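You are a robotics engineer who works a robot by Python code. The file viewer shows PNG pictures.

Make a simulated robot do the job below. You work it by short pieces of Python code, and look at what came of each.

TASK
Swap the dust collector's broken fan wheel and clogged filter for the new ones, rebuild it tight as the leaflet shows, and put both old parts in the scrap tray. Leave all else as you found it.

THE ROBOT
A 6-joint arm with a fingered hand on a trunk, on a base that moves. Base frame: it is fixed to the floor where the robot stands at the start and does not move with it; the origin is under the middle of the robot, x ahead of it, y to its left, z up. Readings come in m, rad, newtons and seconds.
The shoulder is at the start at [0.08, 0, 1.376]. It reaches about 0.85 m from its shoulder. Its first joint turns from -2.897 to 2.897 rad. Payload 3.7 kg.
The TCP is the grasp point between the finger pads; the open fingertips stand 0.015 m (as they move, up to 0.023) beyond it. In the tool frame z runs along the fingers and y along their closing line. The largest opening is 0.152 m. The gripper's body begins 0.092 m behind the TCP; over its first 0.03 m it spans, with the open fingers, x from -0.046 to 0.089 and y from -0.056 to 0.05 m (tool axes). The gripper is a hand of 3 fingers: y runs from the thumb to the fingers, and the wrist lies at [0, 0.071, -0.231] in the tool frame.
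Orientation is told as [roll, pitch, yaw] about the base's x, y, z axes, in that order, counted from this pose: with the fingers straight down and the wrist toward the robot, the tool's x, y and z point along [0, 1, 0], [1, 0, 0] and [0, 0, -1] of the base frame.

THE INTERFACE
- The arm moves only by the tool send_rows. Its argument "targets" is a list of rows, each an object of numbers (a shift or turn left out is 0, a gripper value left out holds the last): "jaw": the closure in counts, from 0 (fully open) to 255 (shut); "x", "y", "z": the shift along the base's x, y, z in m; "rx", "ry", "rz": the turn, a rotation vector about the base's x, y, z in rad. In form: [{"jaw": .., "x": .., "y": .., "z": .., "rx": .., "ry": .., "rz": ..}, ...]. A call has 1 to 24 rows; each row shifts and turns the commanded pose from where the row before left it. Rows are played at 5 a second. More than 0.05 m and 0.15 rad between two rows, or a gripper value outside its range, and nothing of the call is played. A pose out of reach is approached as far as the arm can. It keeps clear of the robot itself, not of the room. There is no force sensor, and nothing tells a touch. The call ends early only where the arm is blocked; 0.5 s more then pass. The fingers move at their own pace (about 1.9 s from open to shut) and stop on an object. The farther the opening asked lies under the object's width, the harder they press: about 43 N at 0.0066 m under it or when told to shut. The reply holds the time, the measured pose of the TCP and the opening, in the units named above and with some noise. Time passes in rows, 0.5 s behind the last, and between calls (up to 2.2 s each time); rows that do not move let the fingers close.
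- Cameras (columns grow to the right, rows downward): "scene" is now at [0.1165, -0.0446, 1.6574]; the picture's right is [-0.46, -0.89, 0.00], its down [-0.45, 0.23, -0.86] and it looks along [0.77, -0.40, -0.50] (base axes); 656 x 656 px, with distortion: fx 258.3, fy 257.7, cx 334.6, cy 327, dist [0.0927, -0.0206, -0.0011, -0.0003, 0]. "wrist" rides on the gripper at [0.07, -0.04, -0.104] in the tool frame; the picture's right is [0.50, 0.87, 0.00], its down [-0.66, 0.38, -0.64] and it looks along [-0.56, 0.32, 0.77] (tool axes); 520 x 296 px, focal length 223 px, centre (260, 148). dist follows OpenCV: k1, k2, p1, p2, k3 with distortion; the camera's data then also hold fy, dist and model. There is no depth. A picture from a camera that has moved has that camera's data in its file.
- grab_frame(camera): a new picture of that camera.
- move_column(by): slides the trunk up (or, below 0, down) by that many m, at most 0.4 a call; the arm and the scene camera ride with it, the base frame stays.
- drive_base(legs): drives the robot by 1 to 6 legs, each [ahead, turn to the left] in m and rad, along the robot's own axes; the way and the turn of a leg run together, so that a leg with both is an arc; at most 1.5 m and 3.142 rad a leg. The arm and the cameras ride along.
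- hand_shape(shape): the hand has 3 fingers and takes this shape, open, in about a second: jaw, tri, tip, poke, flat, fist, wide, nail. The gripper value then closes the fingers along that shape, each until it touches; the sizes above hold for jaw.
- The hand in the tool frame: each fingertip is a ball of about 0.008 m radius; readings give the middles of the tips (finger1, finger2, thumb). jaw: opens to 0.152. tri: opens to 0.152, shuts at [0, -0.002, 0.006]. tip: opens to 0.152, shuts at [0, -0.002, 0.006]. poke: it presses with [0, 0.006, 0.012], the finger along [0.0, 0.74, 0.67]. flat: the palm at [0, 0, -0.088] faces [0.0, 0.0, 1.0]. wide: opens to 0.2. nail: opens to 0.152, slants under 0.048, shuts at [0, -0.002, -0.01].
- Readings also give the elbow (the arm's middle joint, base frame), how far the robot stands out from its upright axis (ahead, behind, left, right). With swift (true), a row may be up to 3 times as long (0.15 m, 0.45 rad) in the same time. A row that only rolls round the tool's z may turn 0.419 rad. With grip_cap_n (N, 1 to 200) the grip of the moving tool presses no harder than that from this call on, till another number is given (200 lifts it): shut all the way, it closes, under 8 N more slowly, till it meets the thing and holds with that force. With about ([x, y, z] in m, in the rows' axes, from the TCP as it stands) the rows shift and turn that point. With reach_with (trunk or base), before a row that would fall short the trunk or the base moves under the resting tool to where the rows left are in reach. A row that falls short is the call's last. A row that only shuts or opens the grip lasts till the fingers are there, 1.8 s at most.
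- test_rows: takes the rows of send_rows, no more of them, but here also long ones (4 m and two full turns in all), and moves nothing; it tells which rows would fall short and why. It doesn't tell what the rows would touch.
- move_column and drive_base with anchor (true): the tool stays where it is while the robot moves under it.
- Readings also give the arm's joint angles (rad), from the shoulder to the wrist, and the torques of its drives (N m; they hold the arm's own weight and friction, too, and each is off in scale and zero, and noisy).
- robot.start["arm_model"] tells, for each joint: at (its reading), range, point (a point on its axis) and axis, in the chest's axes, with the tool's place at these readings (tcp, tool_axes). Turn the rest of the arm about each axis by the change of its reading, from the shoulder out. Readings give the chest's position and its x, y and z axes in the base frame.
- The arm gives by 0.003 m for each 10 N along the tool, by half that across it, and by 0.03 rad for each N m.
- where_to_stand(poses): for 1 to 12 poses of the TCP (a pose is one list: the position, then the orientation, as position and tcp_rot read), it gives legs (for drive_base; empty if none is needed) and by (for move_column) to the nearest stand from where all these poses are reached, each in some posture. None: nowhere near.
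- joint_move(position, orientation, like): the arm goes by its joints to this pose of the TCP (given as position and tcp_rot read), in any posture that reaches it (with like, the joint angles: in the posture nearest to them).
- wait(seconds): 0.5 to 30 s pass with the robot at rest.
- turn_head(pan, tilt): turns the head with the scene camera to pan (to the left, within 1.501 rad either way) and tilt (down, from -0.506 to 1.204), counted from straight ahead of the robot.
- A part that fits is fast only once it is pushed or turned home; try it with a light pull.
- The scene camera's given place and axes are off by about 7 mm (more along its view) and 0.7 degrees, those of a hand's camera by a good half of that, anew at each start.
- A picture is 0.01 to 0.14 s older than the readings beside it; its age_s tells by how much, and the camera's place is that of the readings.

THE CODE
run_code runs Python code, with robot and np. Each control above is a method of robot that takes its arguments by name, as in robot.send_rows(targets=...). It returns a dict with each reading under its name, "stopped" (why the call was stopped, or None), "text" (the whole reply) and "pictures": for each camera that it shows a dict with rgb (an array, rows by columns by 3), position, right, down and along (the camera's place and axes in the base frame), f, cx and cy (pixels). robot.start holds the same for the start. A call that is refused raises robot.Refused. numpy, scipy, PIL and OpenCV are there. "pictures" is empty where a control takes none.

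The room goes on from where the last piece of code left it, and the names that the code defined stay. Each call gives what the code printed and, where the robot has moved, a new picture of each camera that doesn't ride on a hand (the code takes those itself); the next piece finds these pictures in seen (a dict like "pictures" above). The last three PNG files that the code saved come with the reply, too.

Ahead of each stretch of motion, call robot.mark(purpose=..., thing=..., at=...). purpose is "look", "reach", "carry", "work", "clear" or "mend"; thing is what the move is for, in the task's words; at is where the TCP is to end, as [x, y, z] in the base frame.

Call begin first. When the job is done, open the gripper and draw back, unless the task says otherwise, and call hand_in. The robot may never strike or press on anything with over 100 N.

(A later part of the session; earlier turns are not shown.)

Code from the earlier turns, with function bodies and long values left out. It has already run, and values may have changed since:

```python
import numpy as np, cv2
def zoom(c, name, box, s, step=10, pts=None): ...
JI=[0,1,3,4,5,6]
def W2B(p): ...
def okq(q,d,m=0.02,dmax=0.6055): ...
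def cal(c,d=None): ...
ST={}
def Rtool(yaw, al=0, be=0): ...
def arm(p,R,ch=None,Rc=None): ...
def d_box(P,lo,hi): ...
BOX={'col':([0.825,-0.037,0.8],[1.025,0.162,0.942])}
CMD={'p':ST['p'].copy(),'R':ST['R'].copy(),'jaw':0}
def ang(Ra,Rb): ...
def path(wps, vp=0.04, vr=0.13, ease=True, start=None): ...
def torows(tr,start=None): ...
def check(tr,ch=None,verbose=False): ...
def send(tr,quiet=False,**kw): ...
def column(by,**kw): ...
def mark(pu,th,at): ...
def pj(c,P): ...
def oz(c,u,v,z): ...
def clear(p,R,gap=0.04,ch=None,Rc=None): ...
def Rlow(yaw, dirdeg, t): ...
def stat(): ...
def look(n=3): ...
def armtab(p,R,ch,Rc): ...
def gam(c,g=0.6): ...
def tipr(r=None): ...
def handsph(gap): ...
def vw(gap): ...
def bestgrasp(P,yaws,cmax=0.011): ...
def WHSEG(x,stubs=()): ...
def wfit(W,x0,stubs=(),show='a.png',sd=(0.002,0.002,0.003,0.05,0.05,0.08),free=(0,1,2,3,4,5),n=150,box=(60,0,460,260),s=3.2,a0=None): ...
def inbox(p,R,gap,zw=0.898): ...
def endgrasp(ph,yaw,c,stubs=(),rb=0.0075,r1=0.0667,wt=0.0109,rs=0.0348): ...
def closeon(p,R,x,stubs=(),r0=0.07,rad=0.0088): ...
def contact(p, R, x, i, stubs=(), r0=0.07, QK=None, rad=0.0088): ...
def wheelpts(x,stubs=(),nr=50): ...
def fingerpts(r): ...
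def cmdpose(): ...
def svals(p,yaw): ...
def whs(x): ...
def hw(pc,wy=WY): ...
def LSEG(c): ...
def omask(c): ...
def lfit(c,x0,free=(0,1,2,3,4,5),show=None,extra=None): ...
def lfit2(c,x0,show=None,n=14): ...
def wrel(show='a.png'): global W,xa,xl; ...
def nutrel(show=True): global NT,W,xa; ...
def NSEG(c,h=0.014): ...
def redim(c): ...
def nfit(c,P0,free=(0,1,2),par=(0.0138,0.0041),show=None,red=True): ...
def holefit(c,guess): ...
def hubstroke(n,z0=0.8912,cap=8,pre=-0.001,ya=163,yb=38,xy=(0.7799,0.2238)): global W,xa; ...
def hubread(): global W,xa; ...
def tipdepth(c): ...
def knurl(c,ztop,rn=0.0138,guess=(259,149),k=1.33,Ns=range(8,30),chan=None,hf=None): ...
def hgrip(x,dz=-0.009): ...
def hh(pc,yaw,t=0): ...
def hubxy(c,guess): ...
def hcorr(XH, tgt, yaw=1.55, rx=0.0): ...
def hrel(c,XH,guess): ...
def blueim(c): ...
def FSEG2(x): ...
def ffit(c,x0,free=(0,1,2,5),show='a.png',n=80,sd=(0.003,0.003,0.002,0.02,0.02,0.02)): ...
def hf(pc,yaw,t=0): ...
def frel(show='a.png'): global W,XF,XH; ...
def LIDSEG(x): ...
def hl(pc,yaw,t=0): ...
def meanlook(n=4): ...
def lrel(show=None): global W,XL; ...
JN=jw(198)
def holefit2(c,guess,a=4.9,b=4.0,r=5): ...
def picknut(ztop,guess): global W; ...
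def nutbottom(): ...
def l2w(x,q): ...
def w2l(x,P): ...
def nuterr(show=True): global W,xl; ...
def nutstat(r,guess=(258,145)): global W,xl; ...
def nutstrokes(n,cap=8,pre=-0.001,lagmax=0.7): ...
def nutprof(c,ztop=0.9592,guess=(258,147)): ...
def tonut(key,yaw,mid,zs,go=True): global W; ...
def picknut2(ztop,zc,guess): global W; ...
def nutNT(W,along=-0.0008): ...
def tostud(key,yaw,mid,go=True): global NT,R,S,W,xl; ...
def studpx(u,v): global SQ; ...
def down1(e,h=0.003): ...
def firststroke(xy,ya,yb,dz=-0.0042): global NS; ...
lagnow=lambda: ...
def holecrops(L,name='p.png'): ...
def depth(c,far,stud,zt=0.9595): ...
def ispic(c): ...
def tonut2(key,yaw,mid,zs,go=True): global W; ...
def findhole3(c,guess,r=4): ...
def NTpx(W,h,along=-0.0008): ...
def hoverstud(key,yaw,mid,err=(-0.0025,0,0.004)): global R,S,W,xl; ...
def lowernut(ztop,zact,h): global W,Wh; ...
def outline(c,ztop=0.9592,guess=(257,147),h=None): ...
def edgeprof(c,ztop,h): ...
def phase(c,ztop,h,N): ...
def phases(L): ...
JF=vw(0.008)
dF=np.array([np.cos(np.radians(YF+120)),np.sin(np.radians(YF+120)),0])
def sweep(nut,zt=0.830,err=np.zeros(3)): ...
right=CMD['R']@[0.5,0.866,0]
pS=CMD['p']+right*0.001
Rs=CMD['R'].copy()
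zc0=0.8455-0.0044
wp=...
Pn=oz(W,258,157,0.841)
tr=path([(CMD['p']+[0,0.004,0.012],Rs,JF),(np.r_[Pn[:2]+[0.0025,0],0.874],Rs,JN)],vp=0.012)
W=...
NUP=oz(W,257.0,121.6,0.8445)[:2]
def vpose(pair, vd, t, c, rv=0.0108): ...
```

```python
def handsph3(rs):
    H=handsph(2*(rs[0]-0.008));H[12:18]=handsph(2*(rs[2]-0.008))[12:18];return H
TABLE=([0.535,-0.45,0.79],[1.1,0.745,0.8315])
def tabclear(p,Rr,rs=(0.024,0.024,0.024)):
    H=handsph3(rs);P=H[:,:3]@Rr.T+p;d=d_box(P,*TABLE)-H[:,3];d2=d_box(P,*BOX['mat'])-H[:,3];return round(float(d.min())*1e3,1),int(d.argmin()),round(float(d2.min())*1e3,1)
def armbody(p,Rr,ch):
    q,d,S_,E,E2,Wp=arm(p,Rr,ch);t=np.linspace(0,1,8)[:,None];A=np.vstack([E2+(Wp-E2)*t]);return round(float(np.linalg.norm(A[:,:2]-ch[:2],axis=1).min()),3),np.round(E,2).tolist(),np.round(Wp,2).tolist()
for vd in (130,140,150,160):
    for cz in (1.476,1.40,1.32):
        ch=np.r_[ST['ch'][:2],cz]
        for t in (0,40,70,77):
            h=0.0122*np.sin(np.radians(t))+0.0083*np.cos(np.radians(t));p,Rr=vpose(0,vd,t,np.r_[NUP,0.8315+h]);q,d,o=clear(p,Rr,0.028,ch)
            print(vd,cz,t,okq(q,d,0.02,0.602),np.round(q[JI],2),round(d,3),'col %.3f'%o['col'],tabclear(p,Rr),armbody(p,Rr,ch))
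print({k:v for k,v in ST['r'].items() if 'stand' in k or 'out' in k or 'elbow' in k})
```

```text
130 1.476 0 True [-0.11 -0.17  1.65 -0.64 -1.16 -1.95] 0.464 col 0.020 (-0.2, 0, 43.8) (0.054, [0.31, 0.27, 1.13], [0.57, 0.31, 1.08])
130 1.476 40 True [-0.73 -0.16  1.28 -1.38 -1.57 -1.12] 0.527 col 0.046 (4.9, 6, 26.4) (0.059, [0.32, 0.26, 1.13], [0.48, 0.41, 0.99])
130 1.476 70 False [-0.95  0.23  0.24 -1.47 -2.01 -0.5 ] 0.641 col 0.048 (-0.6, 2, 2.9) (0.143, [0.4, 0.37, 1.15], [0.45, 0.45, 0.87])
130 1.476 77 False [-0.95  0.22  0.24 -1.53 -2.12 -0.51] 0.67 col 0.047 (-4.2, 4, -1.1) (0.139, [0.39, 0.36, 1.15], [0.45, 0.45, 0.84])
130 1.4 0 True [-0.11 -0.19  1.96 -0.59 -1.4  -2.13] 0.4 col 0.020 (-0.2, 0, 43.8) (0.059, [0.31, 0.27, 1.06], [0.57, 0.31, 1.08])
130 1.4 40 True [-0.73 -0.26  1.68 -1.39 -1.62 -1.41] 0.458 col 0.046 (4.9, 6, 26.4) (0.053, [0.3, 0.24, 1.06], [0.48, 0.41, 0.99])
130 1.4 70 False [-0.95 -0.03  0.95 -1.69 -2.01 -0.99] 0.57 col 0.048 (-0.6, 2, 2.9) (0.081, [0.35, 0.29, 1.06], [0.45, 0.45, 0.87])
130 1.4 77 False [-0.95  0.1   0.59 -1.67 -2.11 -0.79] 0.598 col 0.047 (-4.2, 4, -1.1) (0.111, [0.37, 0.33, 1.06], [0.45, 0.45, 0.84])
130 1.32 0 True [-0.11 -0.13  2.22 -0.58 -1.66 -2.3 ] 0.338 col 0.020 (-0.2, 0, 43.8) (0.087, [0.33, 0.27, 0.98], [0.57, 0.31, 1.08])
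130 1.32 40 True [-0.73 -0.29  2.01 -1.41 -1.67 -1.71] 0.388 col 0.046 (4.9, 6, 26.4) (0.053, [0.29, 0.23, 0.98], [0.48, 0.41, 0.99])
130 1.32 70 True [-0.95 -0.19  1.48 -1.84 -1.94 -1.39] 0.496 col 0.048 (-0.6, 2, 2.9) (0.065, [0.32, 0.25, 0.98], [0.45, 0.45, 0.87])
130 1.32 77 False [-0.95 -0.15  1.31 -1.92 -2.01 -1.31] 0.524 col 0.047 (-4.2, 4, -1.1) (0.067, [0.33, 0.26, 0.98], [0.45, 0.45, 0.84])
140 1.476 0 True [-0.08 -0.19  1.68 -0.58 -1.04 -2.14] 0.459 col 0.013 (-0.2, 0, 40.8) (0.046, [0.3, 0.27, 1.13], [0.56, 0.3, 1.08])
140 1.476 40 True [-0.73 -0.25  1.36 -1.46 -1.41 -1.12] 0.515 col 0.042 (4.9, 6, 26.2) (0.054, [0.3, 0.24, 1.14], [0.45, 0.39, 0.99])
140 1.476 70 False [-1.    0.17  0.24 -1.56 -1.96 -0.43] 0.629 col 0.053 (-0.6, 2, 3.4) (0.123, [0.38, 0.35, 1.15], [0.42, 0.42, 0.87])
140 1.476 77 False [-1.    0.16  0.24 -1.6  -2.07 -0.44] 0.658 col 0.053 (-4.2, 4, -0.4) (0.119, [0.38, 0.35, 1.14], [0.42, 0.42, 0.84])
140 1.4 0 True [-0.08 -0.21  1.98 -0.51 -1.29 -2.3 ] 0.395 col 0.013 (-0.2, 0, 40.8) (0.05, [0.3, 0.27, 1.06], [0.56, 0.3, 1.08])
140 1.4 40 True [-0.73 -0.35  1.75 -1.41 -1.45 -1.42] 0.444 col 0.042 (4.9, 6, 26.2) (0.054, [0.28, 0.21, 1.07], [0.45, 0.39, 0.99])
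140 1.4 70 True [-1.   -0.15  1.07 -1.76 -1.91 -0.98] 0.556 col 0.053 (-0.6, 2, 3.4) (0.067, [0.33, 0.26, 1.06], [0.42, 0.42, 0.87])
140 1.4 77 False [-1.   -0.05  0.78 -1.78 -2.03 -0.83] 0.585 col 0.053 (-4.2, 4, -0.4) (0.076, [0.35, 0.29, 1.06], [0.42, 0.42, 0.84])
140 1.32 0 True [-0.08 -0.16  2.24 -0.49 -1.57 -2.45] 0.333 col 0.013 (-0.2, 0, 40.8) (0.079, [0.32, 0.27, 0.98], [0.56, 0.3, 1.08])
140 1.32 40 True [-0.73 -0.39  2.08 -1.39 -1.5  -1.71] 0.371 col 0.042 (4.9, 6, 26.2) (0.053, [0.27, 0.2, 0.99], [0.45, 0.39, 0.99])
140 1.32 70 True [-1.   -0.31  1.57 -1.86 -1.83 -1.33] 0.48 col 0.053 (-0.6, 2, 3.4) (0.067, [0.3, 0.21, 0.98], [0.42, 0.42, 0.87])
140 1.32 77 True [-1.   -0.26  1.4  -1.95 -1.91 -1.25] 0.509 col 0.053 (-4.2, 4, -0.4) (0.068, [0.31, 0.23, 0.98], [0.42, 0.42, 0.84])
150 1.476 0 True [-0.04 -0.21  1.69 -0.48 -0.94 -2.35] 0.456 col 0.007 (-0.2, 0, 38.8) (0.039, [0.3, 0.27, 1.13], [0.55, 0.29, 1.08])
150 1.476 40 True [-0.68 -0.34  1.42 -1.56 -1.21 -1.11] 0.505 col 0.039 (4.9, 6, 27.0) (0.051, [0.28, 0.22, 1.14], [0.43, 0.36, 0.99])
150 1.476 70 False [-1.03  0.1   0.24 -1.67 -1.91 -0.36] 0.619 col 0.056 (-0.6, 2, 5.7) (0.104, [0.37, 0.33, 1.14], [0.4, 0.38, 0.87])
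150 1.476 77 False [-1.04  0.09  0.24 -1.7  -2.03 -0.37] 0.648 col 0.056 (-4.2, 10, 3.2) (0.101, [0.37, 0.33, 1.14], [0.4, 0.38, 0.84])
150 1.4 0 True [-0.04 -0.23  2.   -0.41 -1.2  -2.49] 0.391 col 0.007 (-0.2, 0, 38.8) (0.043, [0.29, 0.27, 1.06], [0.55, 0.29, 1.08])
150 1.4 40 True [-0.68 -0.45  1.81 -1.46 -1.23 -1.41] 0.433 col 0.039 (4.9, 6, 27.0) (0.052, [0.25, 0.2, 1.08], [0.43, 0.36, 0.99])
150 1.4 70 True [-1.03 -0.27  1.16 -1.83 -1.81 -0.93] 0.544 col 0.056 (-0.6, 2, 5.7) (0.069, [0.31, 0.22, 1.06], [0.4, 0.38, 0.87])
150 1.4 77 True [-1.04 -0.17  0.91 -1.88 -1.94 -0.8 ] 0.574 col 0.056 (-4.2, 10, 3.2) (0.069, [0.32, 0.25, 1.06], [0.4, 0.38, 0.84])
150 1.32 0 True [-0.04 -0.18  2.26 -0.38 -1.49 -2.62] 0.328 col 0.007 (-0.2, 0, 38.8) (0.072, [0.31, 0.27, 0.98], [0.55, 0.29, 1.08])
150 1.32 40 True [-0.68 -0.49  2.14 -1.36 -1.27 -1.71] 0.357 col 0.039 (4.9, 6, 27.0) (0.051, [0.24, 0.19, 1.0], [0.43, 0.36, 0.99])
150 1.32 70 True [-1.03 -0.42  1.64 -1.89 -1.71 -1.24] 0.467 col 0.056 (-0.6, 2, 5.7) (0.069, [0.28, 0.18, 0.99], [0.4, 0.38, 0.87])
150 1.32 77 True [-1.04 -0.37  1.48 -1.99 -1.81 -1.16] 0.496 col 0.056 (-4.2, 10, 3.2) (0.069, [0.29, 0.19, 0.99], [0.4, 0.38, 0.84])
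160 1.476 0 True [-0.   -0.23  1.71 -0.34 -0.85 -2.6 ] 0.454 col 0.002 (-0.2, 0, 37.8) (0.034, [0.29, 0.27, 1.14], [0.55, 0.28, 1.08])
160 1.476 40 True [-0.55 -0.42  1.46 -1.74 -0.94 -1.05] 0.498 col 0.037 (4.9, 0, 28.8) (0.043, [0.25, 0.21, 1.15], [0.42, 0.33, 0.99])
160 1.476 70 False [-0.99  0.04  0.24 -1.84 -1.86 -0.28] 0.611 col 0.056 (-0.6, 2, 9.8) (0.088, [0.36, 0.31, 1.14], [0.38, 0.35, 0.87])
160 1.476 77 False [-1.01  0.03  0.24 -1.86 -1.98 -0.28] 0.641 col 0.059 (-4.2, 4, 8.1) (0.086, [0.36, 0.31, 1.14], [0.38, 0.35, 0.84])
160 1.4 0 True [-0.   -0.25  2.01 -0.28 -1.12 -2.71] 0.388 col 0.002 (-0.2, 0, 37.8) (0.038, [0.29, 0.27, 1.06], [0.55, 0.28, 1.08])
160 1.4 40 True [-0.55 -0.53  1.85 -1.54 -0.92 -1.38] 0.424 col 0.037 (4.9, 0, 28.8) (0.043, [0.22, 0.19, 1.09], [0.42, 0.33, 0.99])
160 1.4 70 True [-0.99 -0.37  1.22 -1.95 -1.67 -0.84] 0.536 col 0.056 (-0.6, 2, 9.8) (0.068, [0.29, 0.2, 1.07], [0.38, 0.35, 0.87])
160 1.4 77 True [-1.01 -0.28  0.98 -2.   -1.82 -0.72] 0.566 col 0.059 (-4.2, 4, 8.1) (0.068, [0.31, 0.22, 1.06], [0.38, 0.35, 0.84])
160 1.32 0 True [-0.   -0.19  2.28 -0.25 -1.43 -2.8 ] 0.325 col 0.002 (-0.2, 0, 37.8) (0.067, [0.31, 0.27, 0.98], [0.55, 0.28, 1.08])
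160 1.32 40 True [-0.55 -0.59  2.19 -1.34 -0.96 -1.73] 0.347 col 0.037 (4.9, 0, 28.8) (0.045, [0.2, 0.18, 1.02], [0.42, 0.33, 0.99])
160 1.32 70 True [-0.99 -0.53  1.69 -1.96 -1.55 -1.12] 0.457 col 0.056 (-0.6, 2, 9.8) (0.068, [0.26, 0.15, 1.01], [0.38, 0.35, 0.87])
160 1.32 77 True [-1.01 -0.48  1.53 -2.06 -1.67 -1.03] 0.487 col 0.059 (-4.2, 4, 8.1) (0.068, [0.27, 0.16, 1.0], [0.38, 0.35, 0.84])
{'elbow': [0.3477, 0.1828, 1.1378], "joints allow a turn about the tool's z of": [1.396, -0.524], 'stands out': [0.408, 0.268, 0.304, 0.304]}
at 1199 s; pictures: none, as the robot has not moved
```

```python
mark('mend','fallen lid nut, to be stood on its rim',np.r_[NUP,0.846])
column(-0.105,anchor=True);pq,Rq=cmdpose();CMD['p']=pq;print(ST['ch']);W=look();stat();zoom(gam(W),'w.png',(200,70,320,180),9,10)
JP=vw(0.042);ZT=0.8315
def flipposes(c0,c1,vd0,vd1,t1,lift=0.005,gapend=0.003,err0=np.zeros(3),err1=np.zeros(3),rv=0.0108,n=13):
    out=[]
    for s in np.linspace(0,1,n+1)[1:]:
        k=(1-np.cos(np.pi*s))/2*0.35+0.65*s;t=t1*k;h=0.0125*np.sin(np.radians(t))+0.0083*np.cos(np.radians(t))+gapend+lift*(1-k**3)+0.004*np.sin(np.pi*k)
        p,Rr=vpose(0,vd0+(vd1-vd0)*k,t,np.r_[c0+(c1-c0)*k,ZT+h],rv);out.append((p-err0*(1-k)-err1*k,Rr,255))
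    return out
fp=flipposes(NUP,np.array([0.622,0.255]),143,151,77);check(fp,verbose=True);print([tabclear(p,Rr) for p,Rr,_ in fp])
print(robot.test_rows(targets=torows(fp))['text'])
```

```text
t 1201.1 p [0.6055 0.2601 0.879 ] err mm [-3.   0.6  5. ] fk-cam [-1.3 -0.1  1.1] deg [-0.2 -0.1 -0. ] gap 0.0332 tq [-1.52, 3.06, -1.72, 6.14, -0.53, 0.62, 0.05]
cmd [0.6055 0.2591 0.8786] vs [0.6086 0.2595 0.874 ] rot diff [0.23 0.1  0.37]
[0.25606524 0.26914547 1.3745    ]
t 1201.1 p [0.6055 0.2601 0.879 ] err mm [-0.   1.   0.3] fk-cam [-1.3 -0.1  1.1] deg [-0.2 -0.1 -0. ] gap 0.0332 tq [-1.52, 3.06, -1.72, 6.14, -0.53, 0.62, 0.05]
0 [0.616 0.256 0.856] [-0.12 -0.24  2.12 -0.54 -1.32 -2.36] 0.3623 {'armleaf': 0.296, 'handleaf': 0.153, 'wall': 0.44, 'table': 0.006, 'col': 0.022, 'armcol': 0.138, 'tN': 0.232, 'tF': 0.419, 'tR': 0.232, 'tL': 0.386, 'mat': 0.057}
1 [0.616 0.256 0.859] [-0.19 -0.28  2.13 -0.65 -1.27 -2.27] 0.3596 {'armleaf': 0.31, 'handleaf': 0.161, 'wall': 0.442, 'table': 0.009, 'col': 0.024, 'armcol': 0.146, 'tN': 0.235, 'tF': 0.421, 'tR': 0.235, 'tL': 0.386, 'mat': 0.057}
2 [0.617 0.256 0.862] [-0.27 -0.33  2.13 -0.77 -1.22 -2.16] 0.3599 {'armleaf': 0.325, 'handleaf': 0.171, 'wall': 0.446, 'table': 0.011, 'col': 0.027, 'armcol': 0.156, 'tN': 0.239, 'tF': 0.425, 'tR': 0.239, 'tL': 0.387, 'mat': 0.056}
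3 [0.617 0.256 0.864] [-0.36 -0.37  2.11 -0.93 -1.19 -2.02] 0.3644 {'armleaf': 0.339, 'handleaf': 0.181, 'wall': 0.449, 'table': 0.014, 'col': 0.031, 'armcol': 0.166, 'tN': 0.243, 'tF': 0.43, 'tR': 0.243, 'tL': 0.387, 'mat': 0.056}
4 [0.618 0.256 0.866] [-0.46 -0.41  2.07 -1.11 -1.18 -1.85] 0.3739 {'armleaf': 0.349, 'handleaf': 0.191, 'wall': 0.454, 'table': 0.016, 'col': 0.036, 'armcol': 0.177, 'tN': 0.245, 'tF': 0.433, 'tR': 0.245, 'tL': 0.388, 'mat': 0.053}
5 [0.618 0.256 0.868] [-0.57 -0.43  2.01 -1.29 -1.22 -1.68] 0.3886 {'armleaf': 0.354, 'handleaf': 0.202, 'wall': 0.457, 'table': 0.017, 'col': 0.039, 'armcol': 0.189, 'tN': 0.247, 'tF': 0.435, 'tR': 0.247, 'tL': 0.388, 'mat': 0.05}
6 [0.618 0.256 0.869] [-0.67 -0.44  1.92 -1.45 -1.28 -1.52] 0.408 {'armleaf': 0.353, 'handleaf': 0.211, 'wall': 0.46, 'table': 0.018, 'col': 0.041, 'armcol': 0.2, 'tN': 0.249, 'tF': 0.437, 'tR': 0.249, 'tL': 0.389, 'mat': 0.045}
7 [0.619 0.256 0.869] [-0.76 -0.44  1.82 -1.59 -1.37 -1.38] 0.4308 {'armleaf': 0.35, 'handleaf': 0.219, 'wall': 0.462, 'table': 0.018, 'col': 0.043, 'armcol': 0.212, 'tN': 0.252, 'tF': 0.439, 'tR': 0.251, 'tL': 0.389, 'mat': 0.041}
8 [0.619 0.256 0.868] [-0.83 -0.42  1.7  -1.71 -1.46 -1.26] 0.4555 {'armleaf': 0.345, 'handleaf': 0.224, 'wall': 0.464, 'table': 0.016, 'col': 0.046, 'armcol': 0.222, 'tN': 0.252, 'tF': 0.441, 'tR': 0.252, 'tL': 0.39, 'mat': 0.036}
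9 [0.619 0.257 0.866] [-0.88 -0.39  1.56 -1.81 -1.55 -1.16] 0.4806 {'armleaf': 0.34, 'handleaf': 0.224, 'wall': 0.465, 'table': 0.013, 'col': 0.046, 'armcol': 0.229, 'tN': 0.252, 'tF': 0.441, 'tR': 0.252, 'tL': 0.39, 'mat': 0.031}
10 [0.619 0.257 0.865] [-0.9  -0.35  1.43 -1.89 -1.63 -1.07] 0.5046 {'armleaf': 0.336, 'handleaf': 0.223, 'wall': 0.465, 'table': 0.006, 'col': 0.046, 'armcol': 0.233, 'tN': 0.252, 'tF': 0.441, 'tR': 0.252, 'tL': 0.39, 'mat': 0.028}
11 [0.619 0.257 0.862] [-0.91 -0.31  1.29 -1.96 -1.71 -0.98] 0.5265 {'armleaf': 0.334, 'handleaf': 0.222, 'wall': 0.465, 'table': -0.017, 'col': 0.046, 'armcol': 0.234, 'tN': 0.252, 'tF': 0.441, 'tR': 0.252, 'tL': 0.391, 'mat': 0.022}
12 [0.619 0.257 0.86 ] [-0.9  -0.27  1.15 -2.01 -1.78 -0.9 ] 0.5454 {'armleaf': 0.332, 'handleaf': 0.222, 'wall': 0.465, 'table': -0.037, 'col': 0.046, 'armcol': 0.234, 'tN': 0.252, 'tF': 0.441, 'tR': 0.252, 'tL': 0.391, 'mat': 0.016}
rows 13 bad [] d 0.360..0.545 maxdq 0.18 {'armleaf': (0.296, 0), 'handleaf': (0.153, 0), 'wall': (0.44, 0), 'table': (-0.037, 12), 'col': (0.022, 0), 'armcol': (0.138, 0), 'tN': (0.232, 0), 'tF': (0.419, 0), 'tR': (0.232, 0), 'tL': (0.386, 0), 'mat': (0.016, 12)}
[(9.3, 0, 43.5), (11.0, 0, 43.5), (12.7, 0, 43.4), (14.3, 0, 43.2), (15.5, 0, 42.8), (16.3, 0, 40.7), (16.4, 0, 37.0), (15.8, 0, 31.3), (14.0, 8, 25.5), (10.3, 2, 20.1), (6.6, 2, 15.7), (3.0, 2, 12.8), (-0.9, 4, 11.3)]
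would fall short: row 5, 6, 7, 8, 9, 10, 11, 12, 13 (row 5: the arm would meet the robot's body; short by 0.002 m and 0.122 rad; another posture of the arm reaches the last pose; with reach_with the robot looks for a place from which the rows are in reach)
fingertips at the last pose, as now bent (base frame): [[0.652, 0.07, 0.847], [0.682, 0.101, 0.846], [0.673, 0.08, 0.883]]
at 1201 s; pictures: scene, w.png
```

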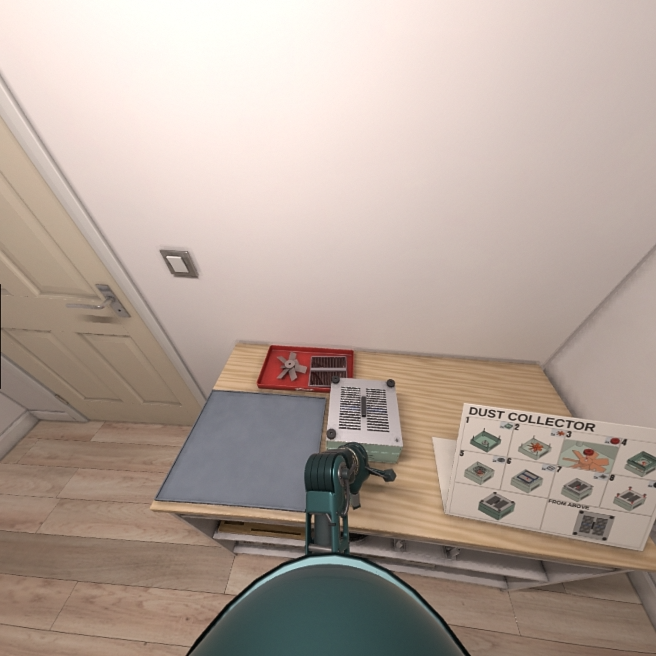

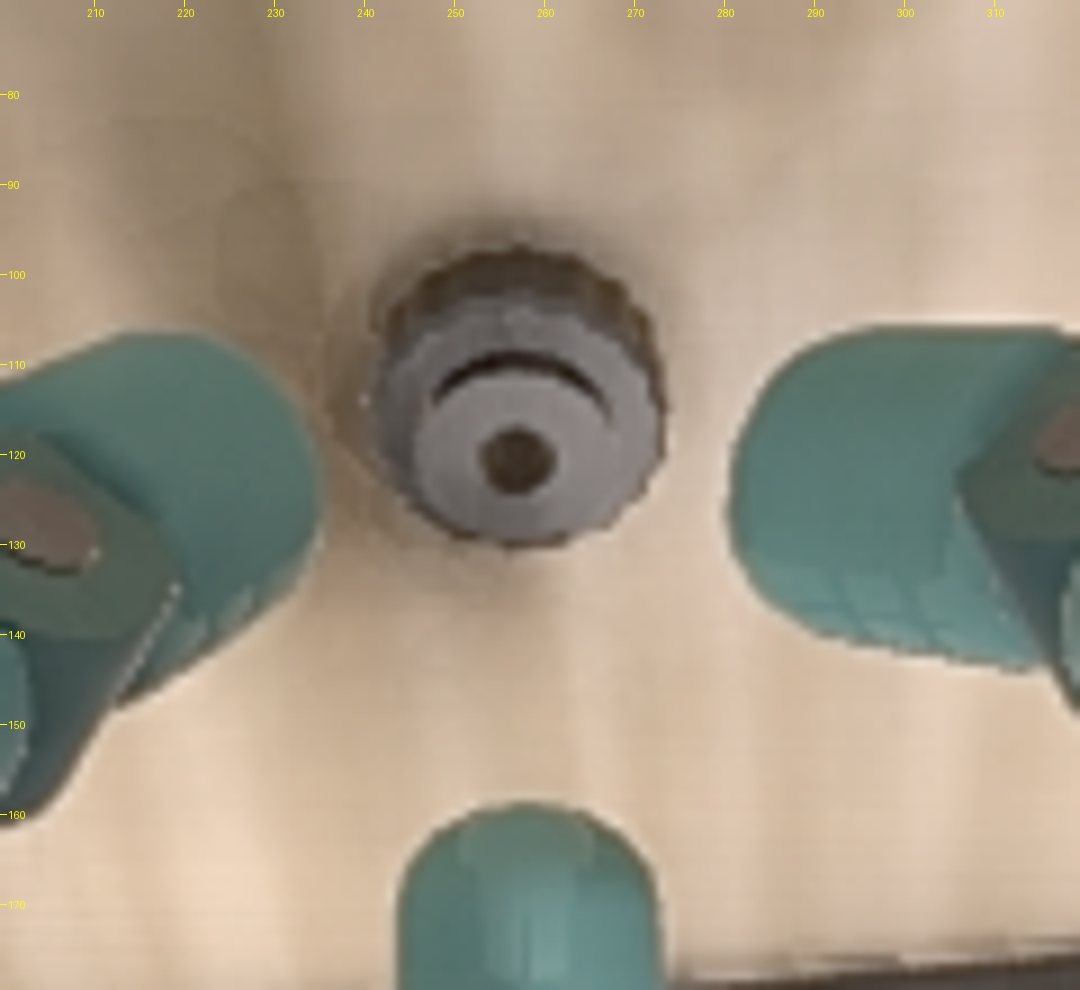

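```python
def flipposes(c0,c1,vd0,vd1,t1,lift=0.004,gapend=0.003,err0=np.zeros(3),err1=np.zeros(3),rv=0.0108,n=13,pw=2.5):
    out=[]
    for s in np.linspace(0,1,n+1)[1:]:
        k=(1-np.cos(np.pi*s))/2*0.35+0.65*s;t=t1*k;h=0.0125*np.sin(np.radians(t))+0.0083*np.cos(np.radians(t))+gapend+lift*(1-k**3)+0.003*np.sin(np.pi*k)
        p,Rr=vpose(0,vd0+(vd1-vd0)*k**pw,t,np.r_[c0+(c1-c0)*k,ZT+h],rv);out.append((p-err0*(1-k)-err1*k,Rr,255))
    return out
for vd0,vd1,c1 in ((130,146,(0.622,0.255)),(130,150,(0.628,0.258)),(135,148,(0.63,0.26))):
    fp=flipposes(NUP,np.array(c1),vd0,vd1,77,err0=np.array([-0.003,0,0.004]),err1=np.array([-0.003,0,0.003]));pre=[vpose(0,vd0,0,np.r_[NUP,ZT+0.0083])+(255,)]
    check(fp);print(np.round([arm(p,Rr)[0][[1,5]] for p,Rr,_ in fp],2).T,tabclear(*flipposes(NUP,np.array(c1),vd0,vd1,77)[-1][:2]))
    print(robot.test_rows(targets=torows(pre+fp))['text'])
```

```text
rows 13 bad [] d 0.377..0.554 maxdq 0.14 {'armleaf': (0.301, 0), 'handleaf': (0.161, 0), 'wall': (0.437, 0), 'table': (-0.04, 12), 'col': (0.024, 0), 'armcol': (0.123, 0), 'tN': (0.237, 0), 'tF': (0.424, 0), 'tR': (0.237, 0), 'tL': (0.376, 5), 'mat': (0.006, 12)}
[[-0.19 -0.22 -0.24 -0.26 -0.28 -0.29 -0.29 -0.29 -0.28 -0.27 -0.25 -0.23
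  -0.2 ]
 [-1.47 -1.45 -1.45 -1.45 -1.48 -1.51 -1.55 -1.6  -1.65 -1.7  -1.74 -1.79
  -1.83]] (-0.9, 4, 8.5)
every row is in reach
fingertips at the last pose, as now bent (base frame): [[0.654, 0.07, 0.844], [0.687, 0.099, 0.844], [0.676, 0.078, 0.881]]
rows 13 bad [] d 0.377..0.551 maxdq 0.14 {'armleaf': (0.301, 0), 'handleaf': (0.161, 0), 'wall': (0.437, 0), 'table': (-0.04, 12), 'col': (0.024, 0), 'armcol': (0.123, 0), 'tN': (0.236, 0), 'tF': (0.423, 0), 'tR': (0.236, 0), 'tL': (0.373, 6), 'mat': (0.007, 12)}
[[-0.19 -0.22 -0.24 -0.26 -0.28 -0.29 -0.29 -0.29 -0.29 -0.28 -0.27 -0.25
  -0.23]
 [-1.47 -1.45 -1.45 -1.45 -1.47 -1.5  -1.53 -1.57 -1.61 -1.65 -1.69 -1.73
  -1.77]] (-0.9, 10, 8.3)
every row is in reach
fingertips at the last pose, as now bent (base frame): [[0.661, 0.07, 0.844], [0.692, 0.101, 0.844], [0.683, 0.08, 0.881]]
rows 13 bad [] d 0.373..0.554 maxdq 0.15 {'armleaf': (0.299, 0), 'handleaf': (0.157, 0), 'wall': (0.436, 0), 'table': (-0.04, 12), 'col': (0.023, 0), 'armcol': (0.127, 0), 'tN': (0.233, 0), 'tF': (0.42, 0), 'tR': (0.233, 0), 'tL': (0.374, 6), 'mat': (0.003, 12)}
[[-0.21 -0.24 -0.27 -0.29 -0.31 -0.32 -0.32 -0.32 -0.3  -0.29 -0.26 -0.23
  -0.2 ]
 [-1.41 -1.38 -1.37 -1.37 -1.38 -1.42 -1.47 -1.52 -1.58 -1.63 -1.69 -1.74
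  -1.79]] (-0.9, 4, 5.7)
every row is in reach
fingertips at the last pose, as now bent (base frame): [[0.663, 0.072, 0.844], [0.695, 0.102, 0.844], [0.685, 0.081, 0.881]]
at 1201 s; pictures: scene
```

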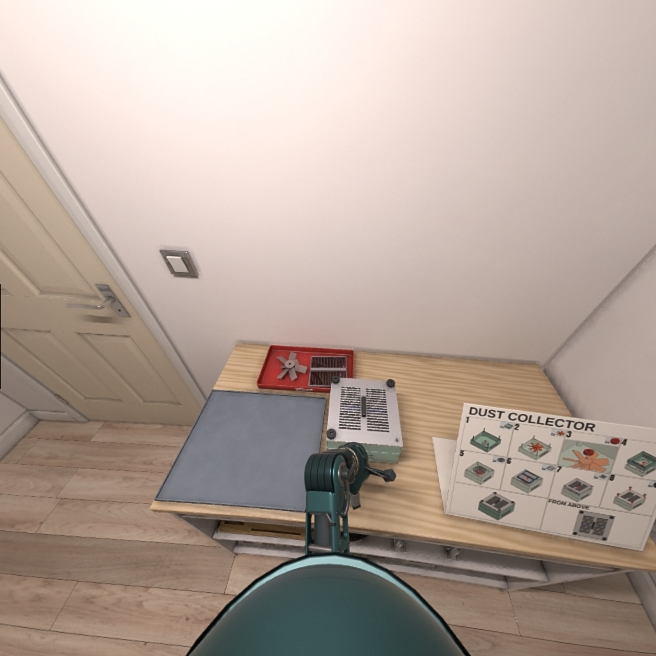

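```python
pP,RP=vpose(0,132,0,np.r_[NUP,ZT+0.0083],rv=0.0097);er=np.array([-0.003,0,0.0045])
tr=path([(pP-er+[0,0,0.022],RP,JP),(pP-er+[0,0,0.005],RP,JP)],vp=0.012)
def nutrel(guess=None,zt=None):
    global W
    W=look();g=pj(W,np.array([np.r_[NUP,ZT+0.0132]]))[0];h=findhole3(W,g,5);P=oz(W,*h,ZT+0.0132);q=ST['R'].T@(P-ST['pm']);print('px',np.round(g,1),h,'nut',np.round(P,4),'in tool',np.round(q*1e3,1),tipr());zoom(gam(W),'w.png',(190,85,350,205),7,10,pts=[h]);return P
if not check(tr): send(tr,grip_cap_n=4);P=nutrel()
```

```text
rows 4 bad [] d 0.350..0.379 maxdq 0.12 {'armleaf': (0.287, 3), 'handleaf': (0.151, 3), 'wall': (0.432, 1), 'table': (-0.003, 3), 'col': (0.015, 1), 'armcol': (0.119, 3), 'tN': (0.226, 3), 'tF': (0.412, 3), 'tR': (0.226, 3), 'tL': (0.368, 2), 'mat': (0.039, 3)}
t 1202.2 p [0.6162 0.2554 0.8469] err mm [0.3 0.4 0.6] fk-cam [-1.2 -0.   1.4] deg [-0.   0.1 -0.2] gap 0.0412 tq [-1.51, 3.01, -1.75, 6.55, -0.61, 0.47, 0.03]
px [275.8 150.6] (np.float64(275.0533771003994), np.float64(150.07776507973574)) nut [0.6068 0.2616 0.8447] in tool [ 2.8 11.   2.2] [[0.0303, 0.0065], [0.0281, 0.0052], [0.0291, 0.006]]
at 1202 s; pictures: scene, w.png
```

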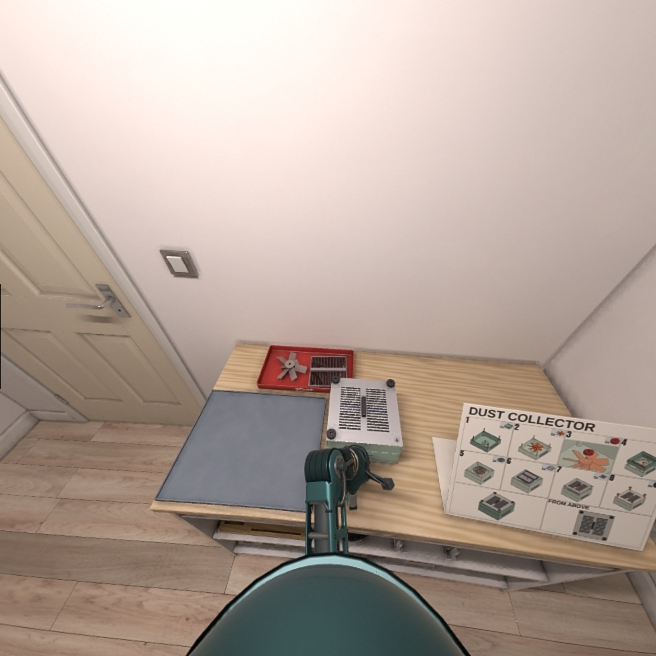

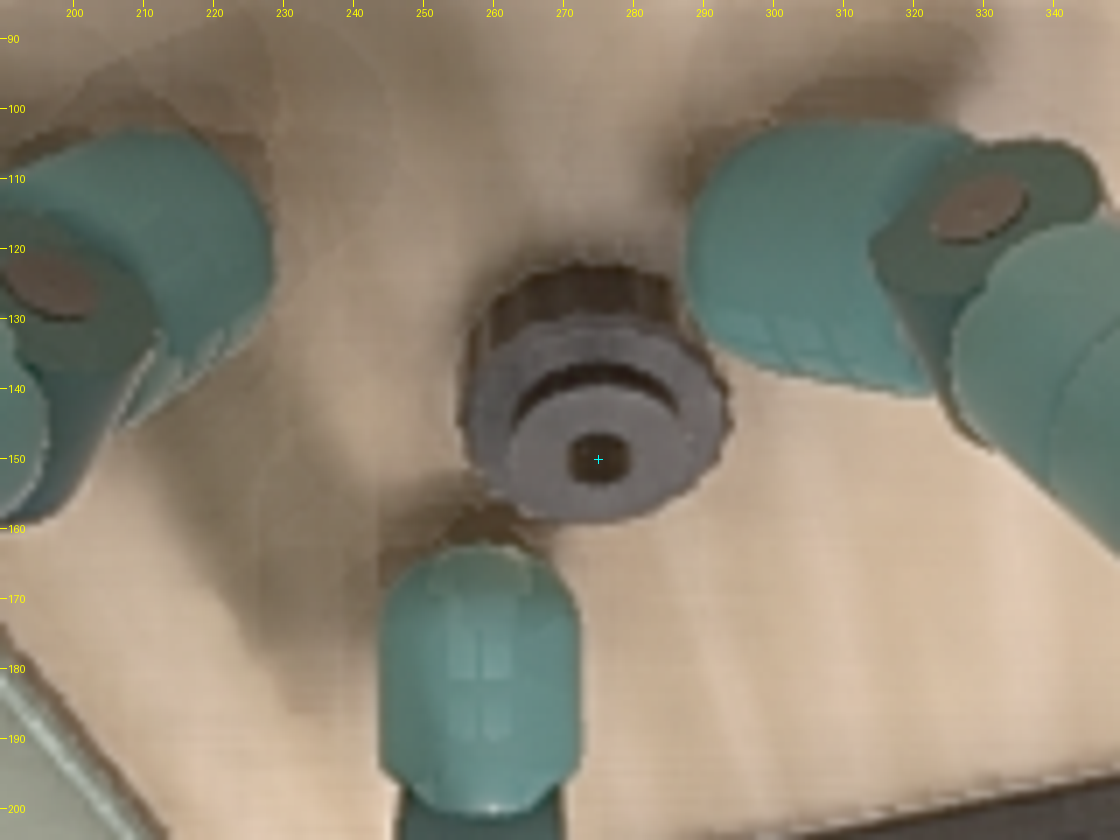

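```python
p1=CMD['p']+RP@[0.0026,0.0014,0]+[0,0,-0.0013]
send([(p1,RP,JP),(p1,RP,JP)],grip_cap_n=4);P=nutrel()
q=ST['R'].T@(P-ST['pm'])
if abs(q[0])<0.0015 and 0.008<q[1]<0.0112:
    send([(p1,RP,255)],grip_cap_n=4);P=nutrel();print(ST['r']['fingertips'])
```

```text
t 1202.7 p [0.6139 0.2553 0.8457] err mm [0.8 1.  0.7] fk-cam [-1.5  0.3  1.1] deg [-0.   0.  -0.3] gap 0.0415 tq [-1.52, 2.44, -1.74, 6.59, -0.62, 0.47, 0.02]
px [272.3 152.7] (np.float64(272.09955036195055), np.float64(151.98735802169116)) nut [0.6064 0.2615 0.8447] in tool [1.4 9.6 1. ] [[0.0303, 0.0065], [0.0281, 0.0052], [0.0291, 0.006]]
t 1203.6 p [0.6133 0.2554 0.8458] err mm [0.3 1.1 0.8] fk-cam [-2.3  0.1  0.4] deg [ 0.  -0.  -0.3] gap 0.0197 tq [-1.23, 2.6, -1.74, 5.71, -0.59, 0.19, -0.17]
px [271.5 152.7] (np.float64(271.25258509300664), np.float64(151.21561600147632)) nut [0.6062 0.2609 0.8447] in tool [1.6 8.8 1.1] [[0.0227, 0.0068], [0.0205, 0.0067], [0.0164, 0.0061]]
[[0.0196, 0.0115, 0.0068], [-0.018, 0.0099, 0.0067], [-0.0004, -0.0164, 0.0061]]
at 1204 s; pictures: scene, w.png
```

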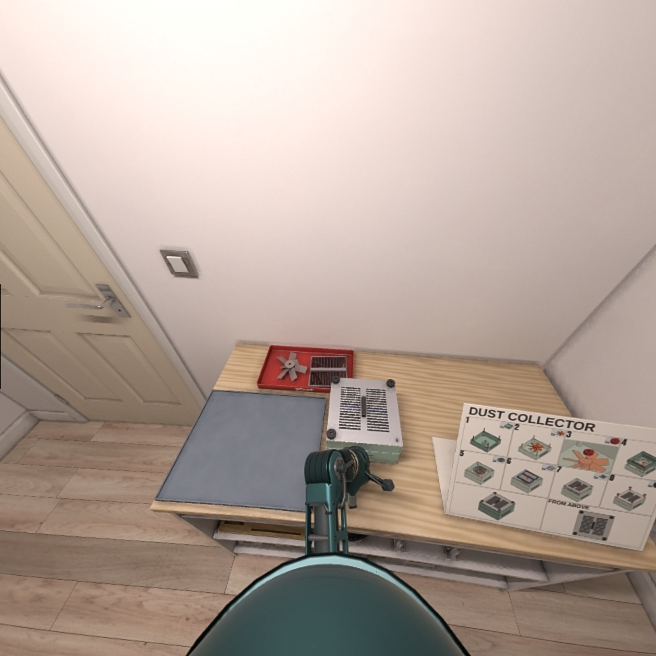

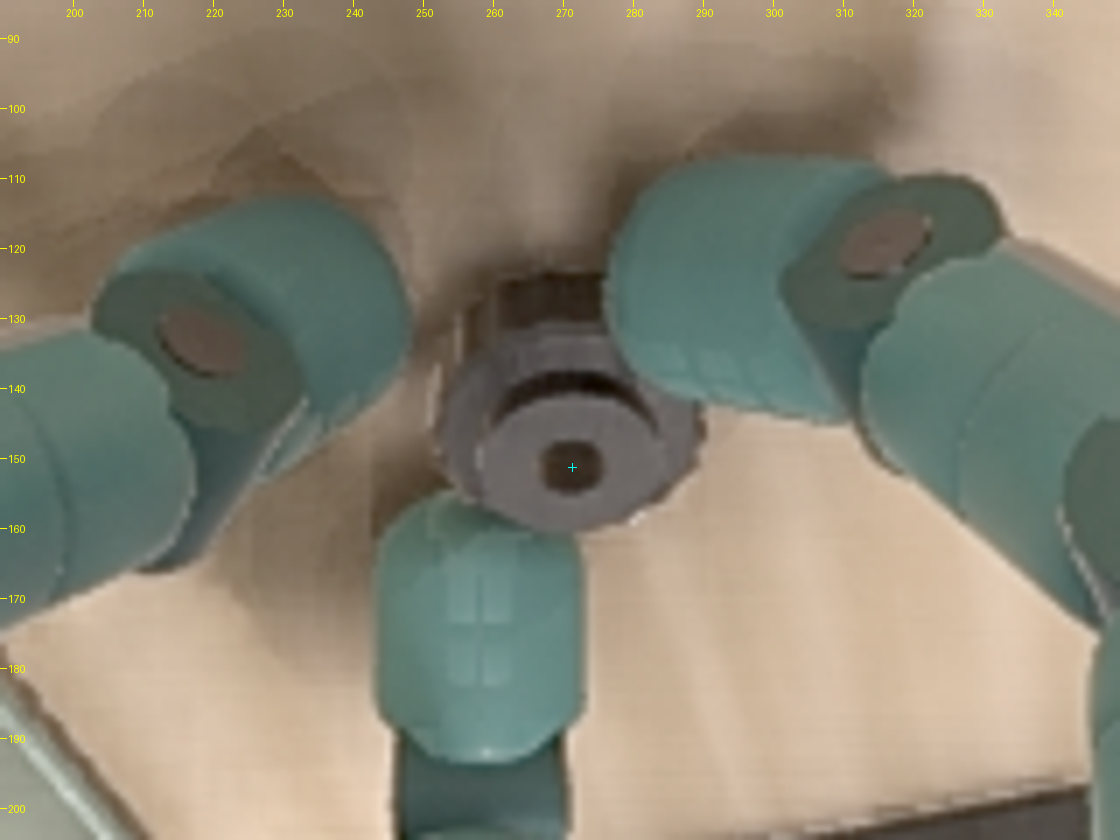

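```python
fp=flipposes(np.array([0.6062,0.2609]),np.array([0.62,0.25]),132,150,77,gapend=0.0065,lift=0.0,rv=0.009,n=14)
fp=[(CMD['p']+[0,0,0.003],RP,255)]+fp
tx=robot.test_rows(targets=torows(fp))['text'];print(tx,[round(ang(a[1],b[1]),3) for a,b in zip(fp,fp[1:])],tabclear(*fp[-1][:2]))
if not check(fp) and tx.startswith('every'):
    send(fp,grip_cap_n=4);W=look();print(tipr(),tabclear(ST['pm'],ST['R']));zoom(gam(W),'w.png',(190,85,350,205),7,10);zoom(gam(W),'a.png',(0,0,520,296),2.4,20)
```

```text
every row is in reach
fingertips at the last pose, as now bent (base frame): [[0.65, 0.067, 0.849], [0.678, 0.094, 0.85], [0.667, 0.078, 0.871]] [np.float64(0.068), np.float64(0.08), np.float64(0.09), np.float64(0.1), np.float64(0.107), np.float64(0.113), np.float64(0.117), np.float64(0.118), np.float64(0.117), np.float64(0.113), np.float64(0.108), np.float64(0.1), np.float64(0.09), np.float64(0.078)] (0.8, 10, 15.5)
rows 15 bad [] d 0.370..0.544 maxdq 0.13 {'armleaf': (0.287, 0), 'handleaf': (0.152, 0), 'wall': (0.435, 0), 'table': (-0.035, 14), 'col': (0.021, 0), 'armcol': (0.122, 0), 'tN': (0.237, 0), 'tF': (0.424, 0), 'tR': (0.237, 0), 'tL': (0.383, 3), 'mat': (0.02, 14)}
t 1207.4 p [0.6162 0.2532 0.8626] err mm [-0.4  1.3  0.4] fk-cam [-1.   0.8  1.6] deg [ 0.2 -0.1  0. ] gap 0.0148 tq [-1.5, 0.65, -1.69, 4.64, -0.84, -0.55, 0.06]
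[[0.0219, 0.0062], [0.0196, 0.0063], [0.007, 0.0045]] (1.1, 4, 14.9)
at 1207 s; pictures: scene, w.png, a.png
```

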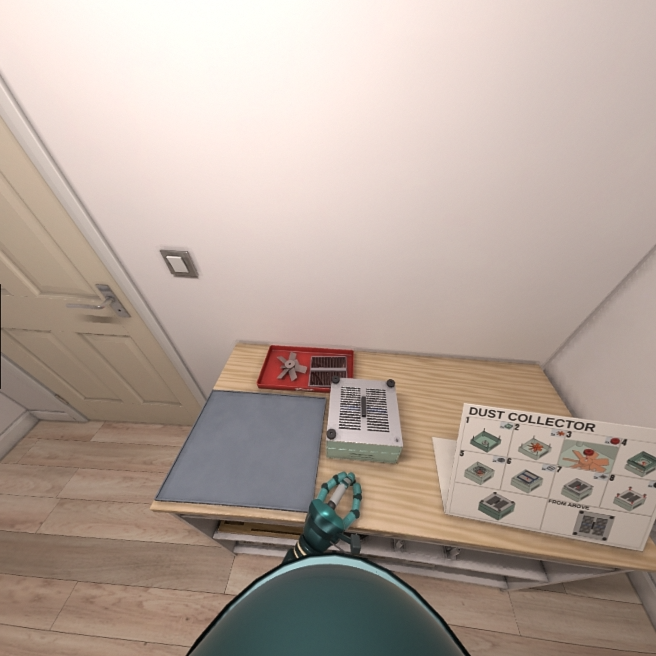

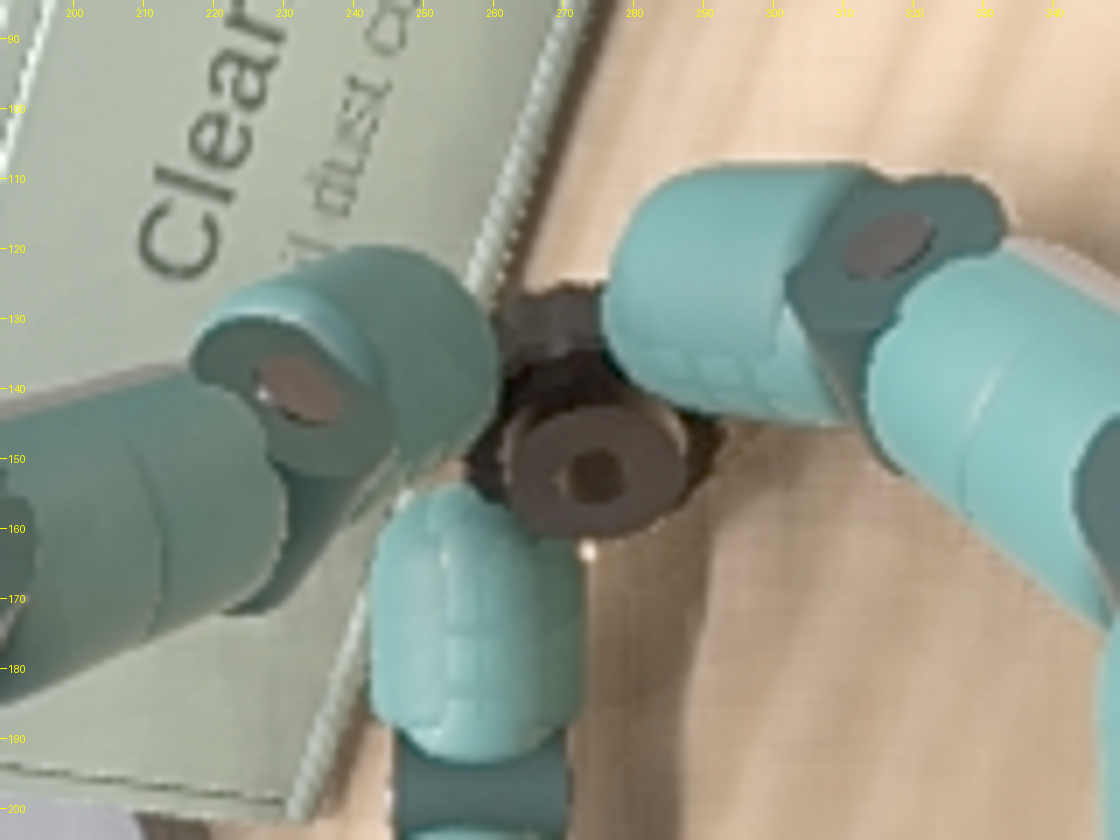

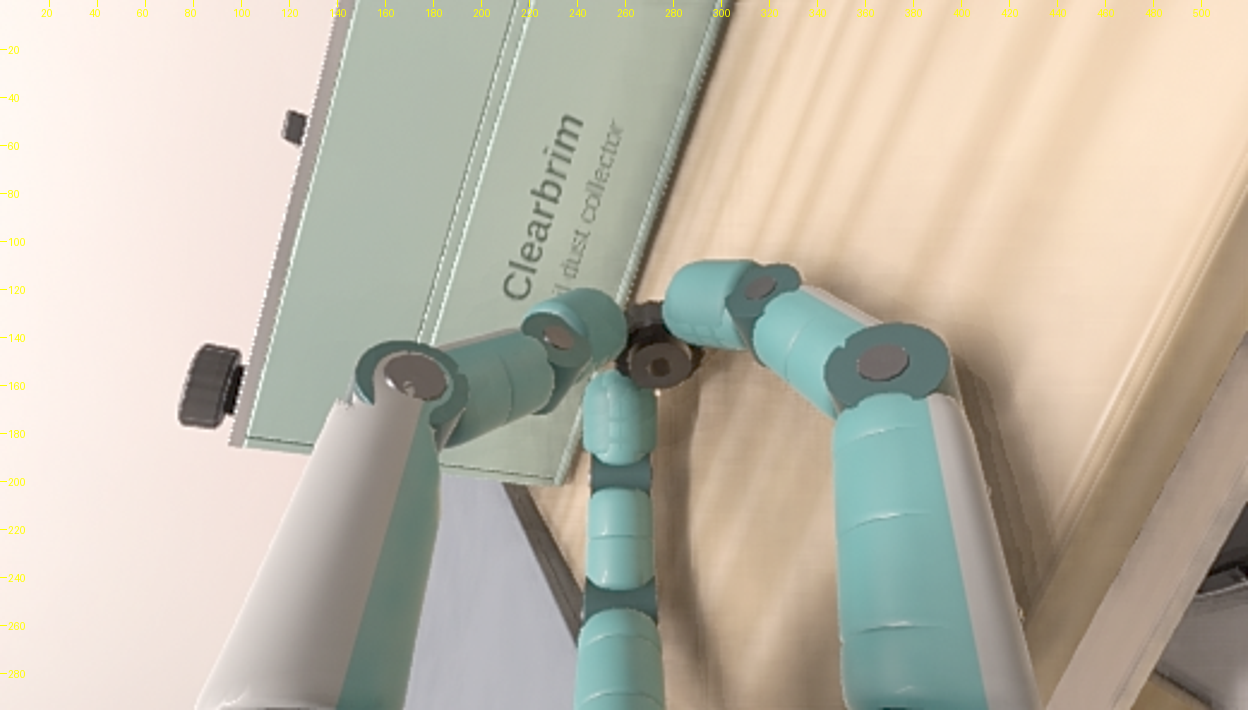

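```python
p1=CMD['p']+[0,0,-0.0025];Rf=CMD['R'].copy()
send([(p1,Rf,255),(p1,Rf,255),(p1,Rf,vw(0.037))],grip_cap_n=4);W=look();print(tipr(),tabclear(ST['pm'],ST['R']));zoom(gam(W),'w.png',(190,85,350,205),7,10)
```

```text
t 1209.0 p [0.6168 0.2531 0.8604] err mm [0.1 1.2 0.7] fk-cam [-2.  -1.4 -0.7] deg [ 0.2 -0.  -0.1] gap 0.0387 tq [-1.01, -0.4, -1.72, 4.69, -0.9, -0.43, 0.02]
[[0.0307, 0.0056], [0.0283, 0.0064], [0.0264, 0.0052]] (-1.1, 4, 13.6)
at 1209 s; pictures: scene, w.png
```

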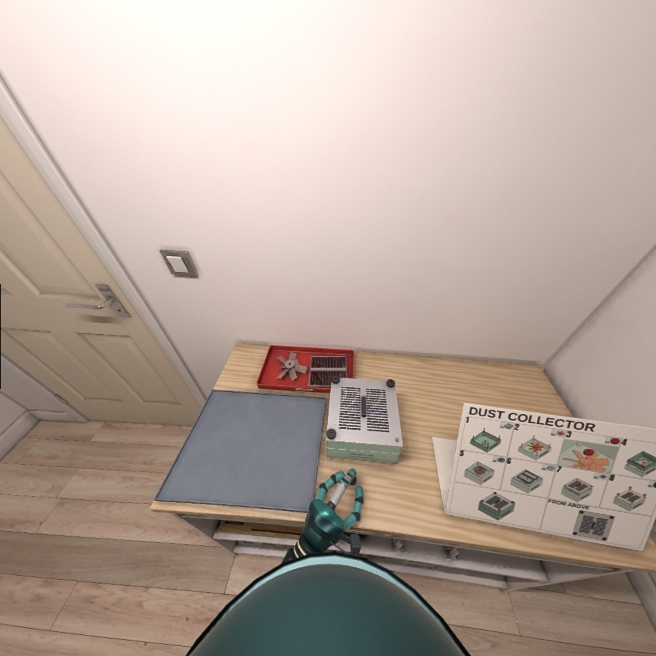

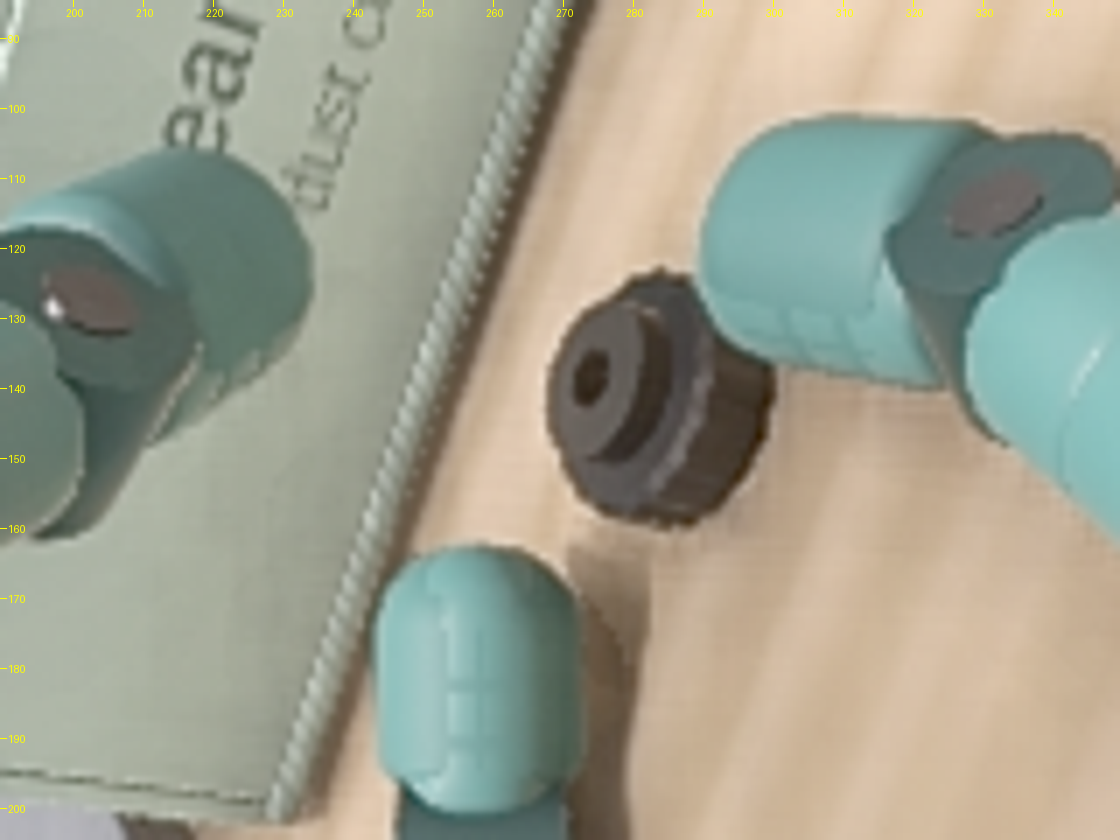

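```python
Wa_=W;W=look();zoom(gam(W),'w.png',(250,105,320,175),14,5);print(W2B(cal(W)['position']),oz(W,273.7,138.5,0.8447))
def drawnut(c,x,axis,name,box,s):
    axis=np.array(axis,float)/np.linalg.norm(axis);a=np.cross(axis,[0.3,0.5,0.81]);a/=np.linalg.norm(a);b=np.cross(axis,a);t=np.linspace(0,2*np.pi,24,endpoint=False)
    P=np.vstack([x+axis*h+r_*(np.outer(np.cos(t),a)+np.outer(np.sin(t),b)) for h,r_ in ((0,0.0125),(0.0095,0.0125),(0.0132,0.0085))]);zoom(gam(c),name,box,s,5,pts=pj(c,P))
P=oz(W,273.7,138.5,0.8447);drawnut(W,P-[0,0,0.0132],[0,0,1],'a.png',(250,105,320,175),14)
```

```text
[0.49727215 0.23209063 0.92682494] [0.62851191 0.24534658 0.8447    ]
at 1209 s; pictures: w.png, a.png
```

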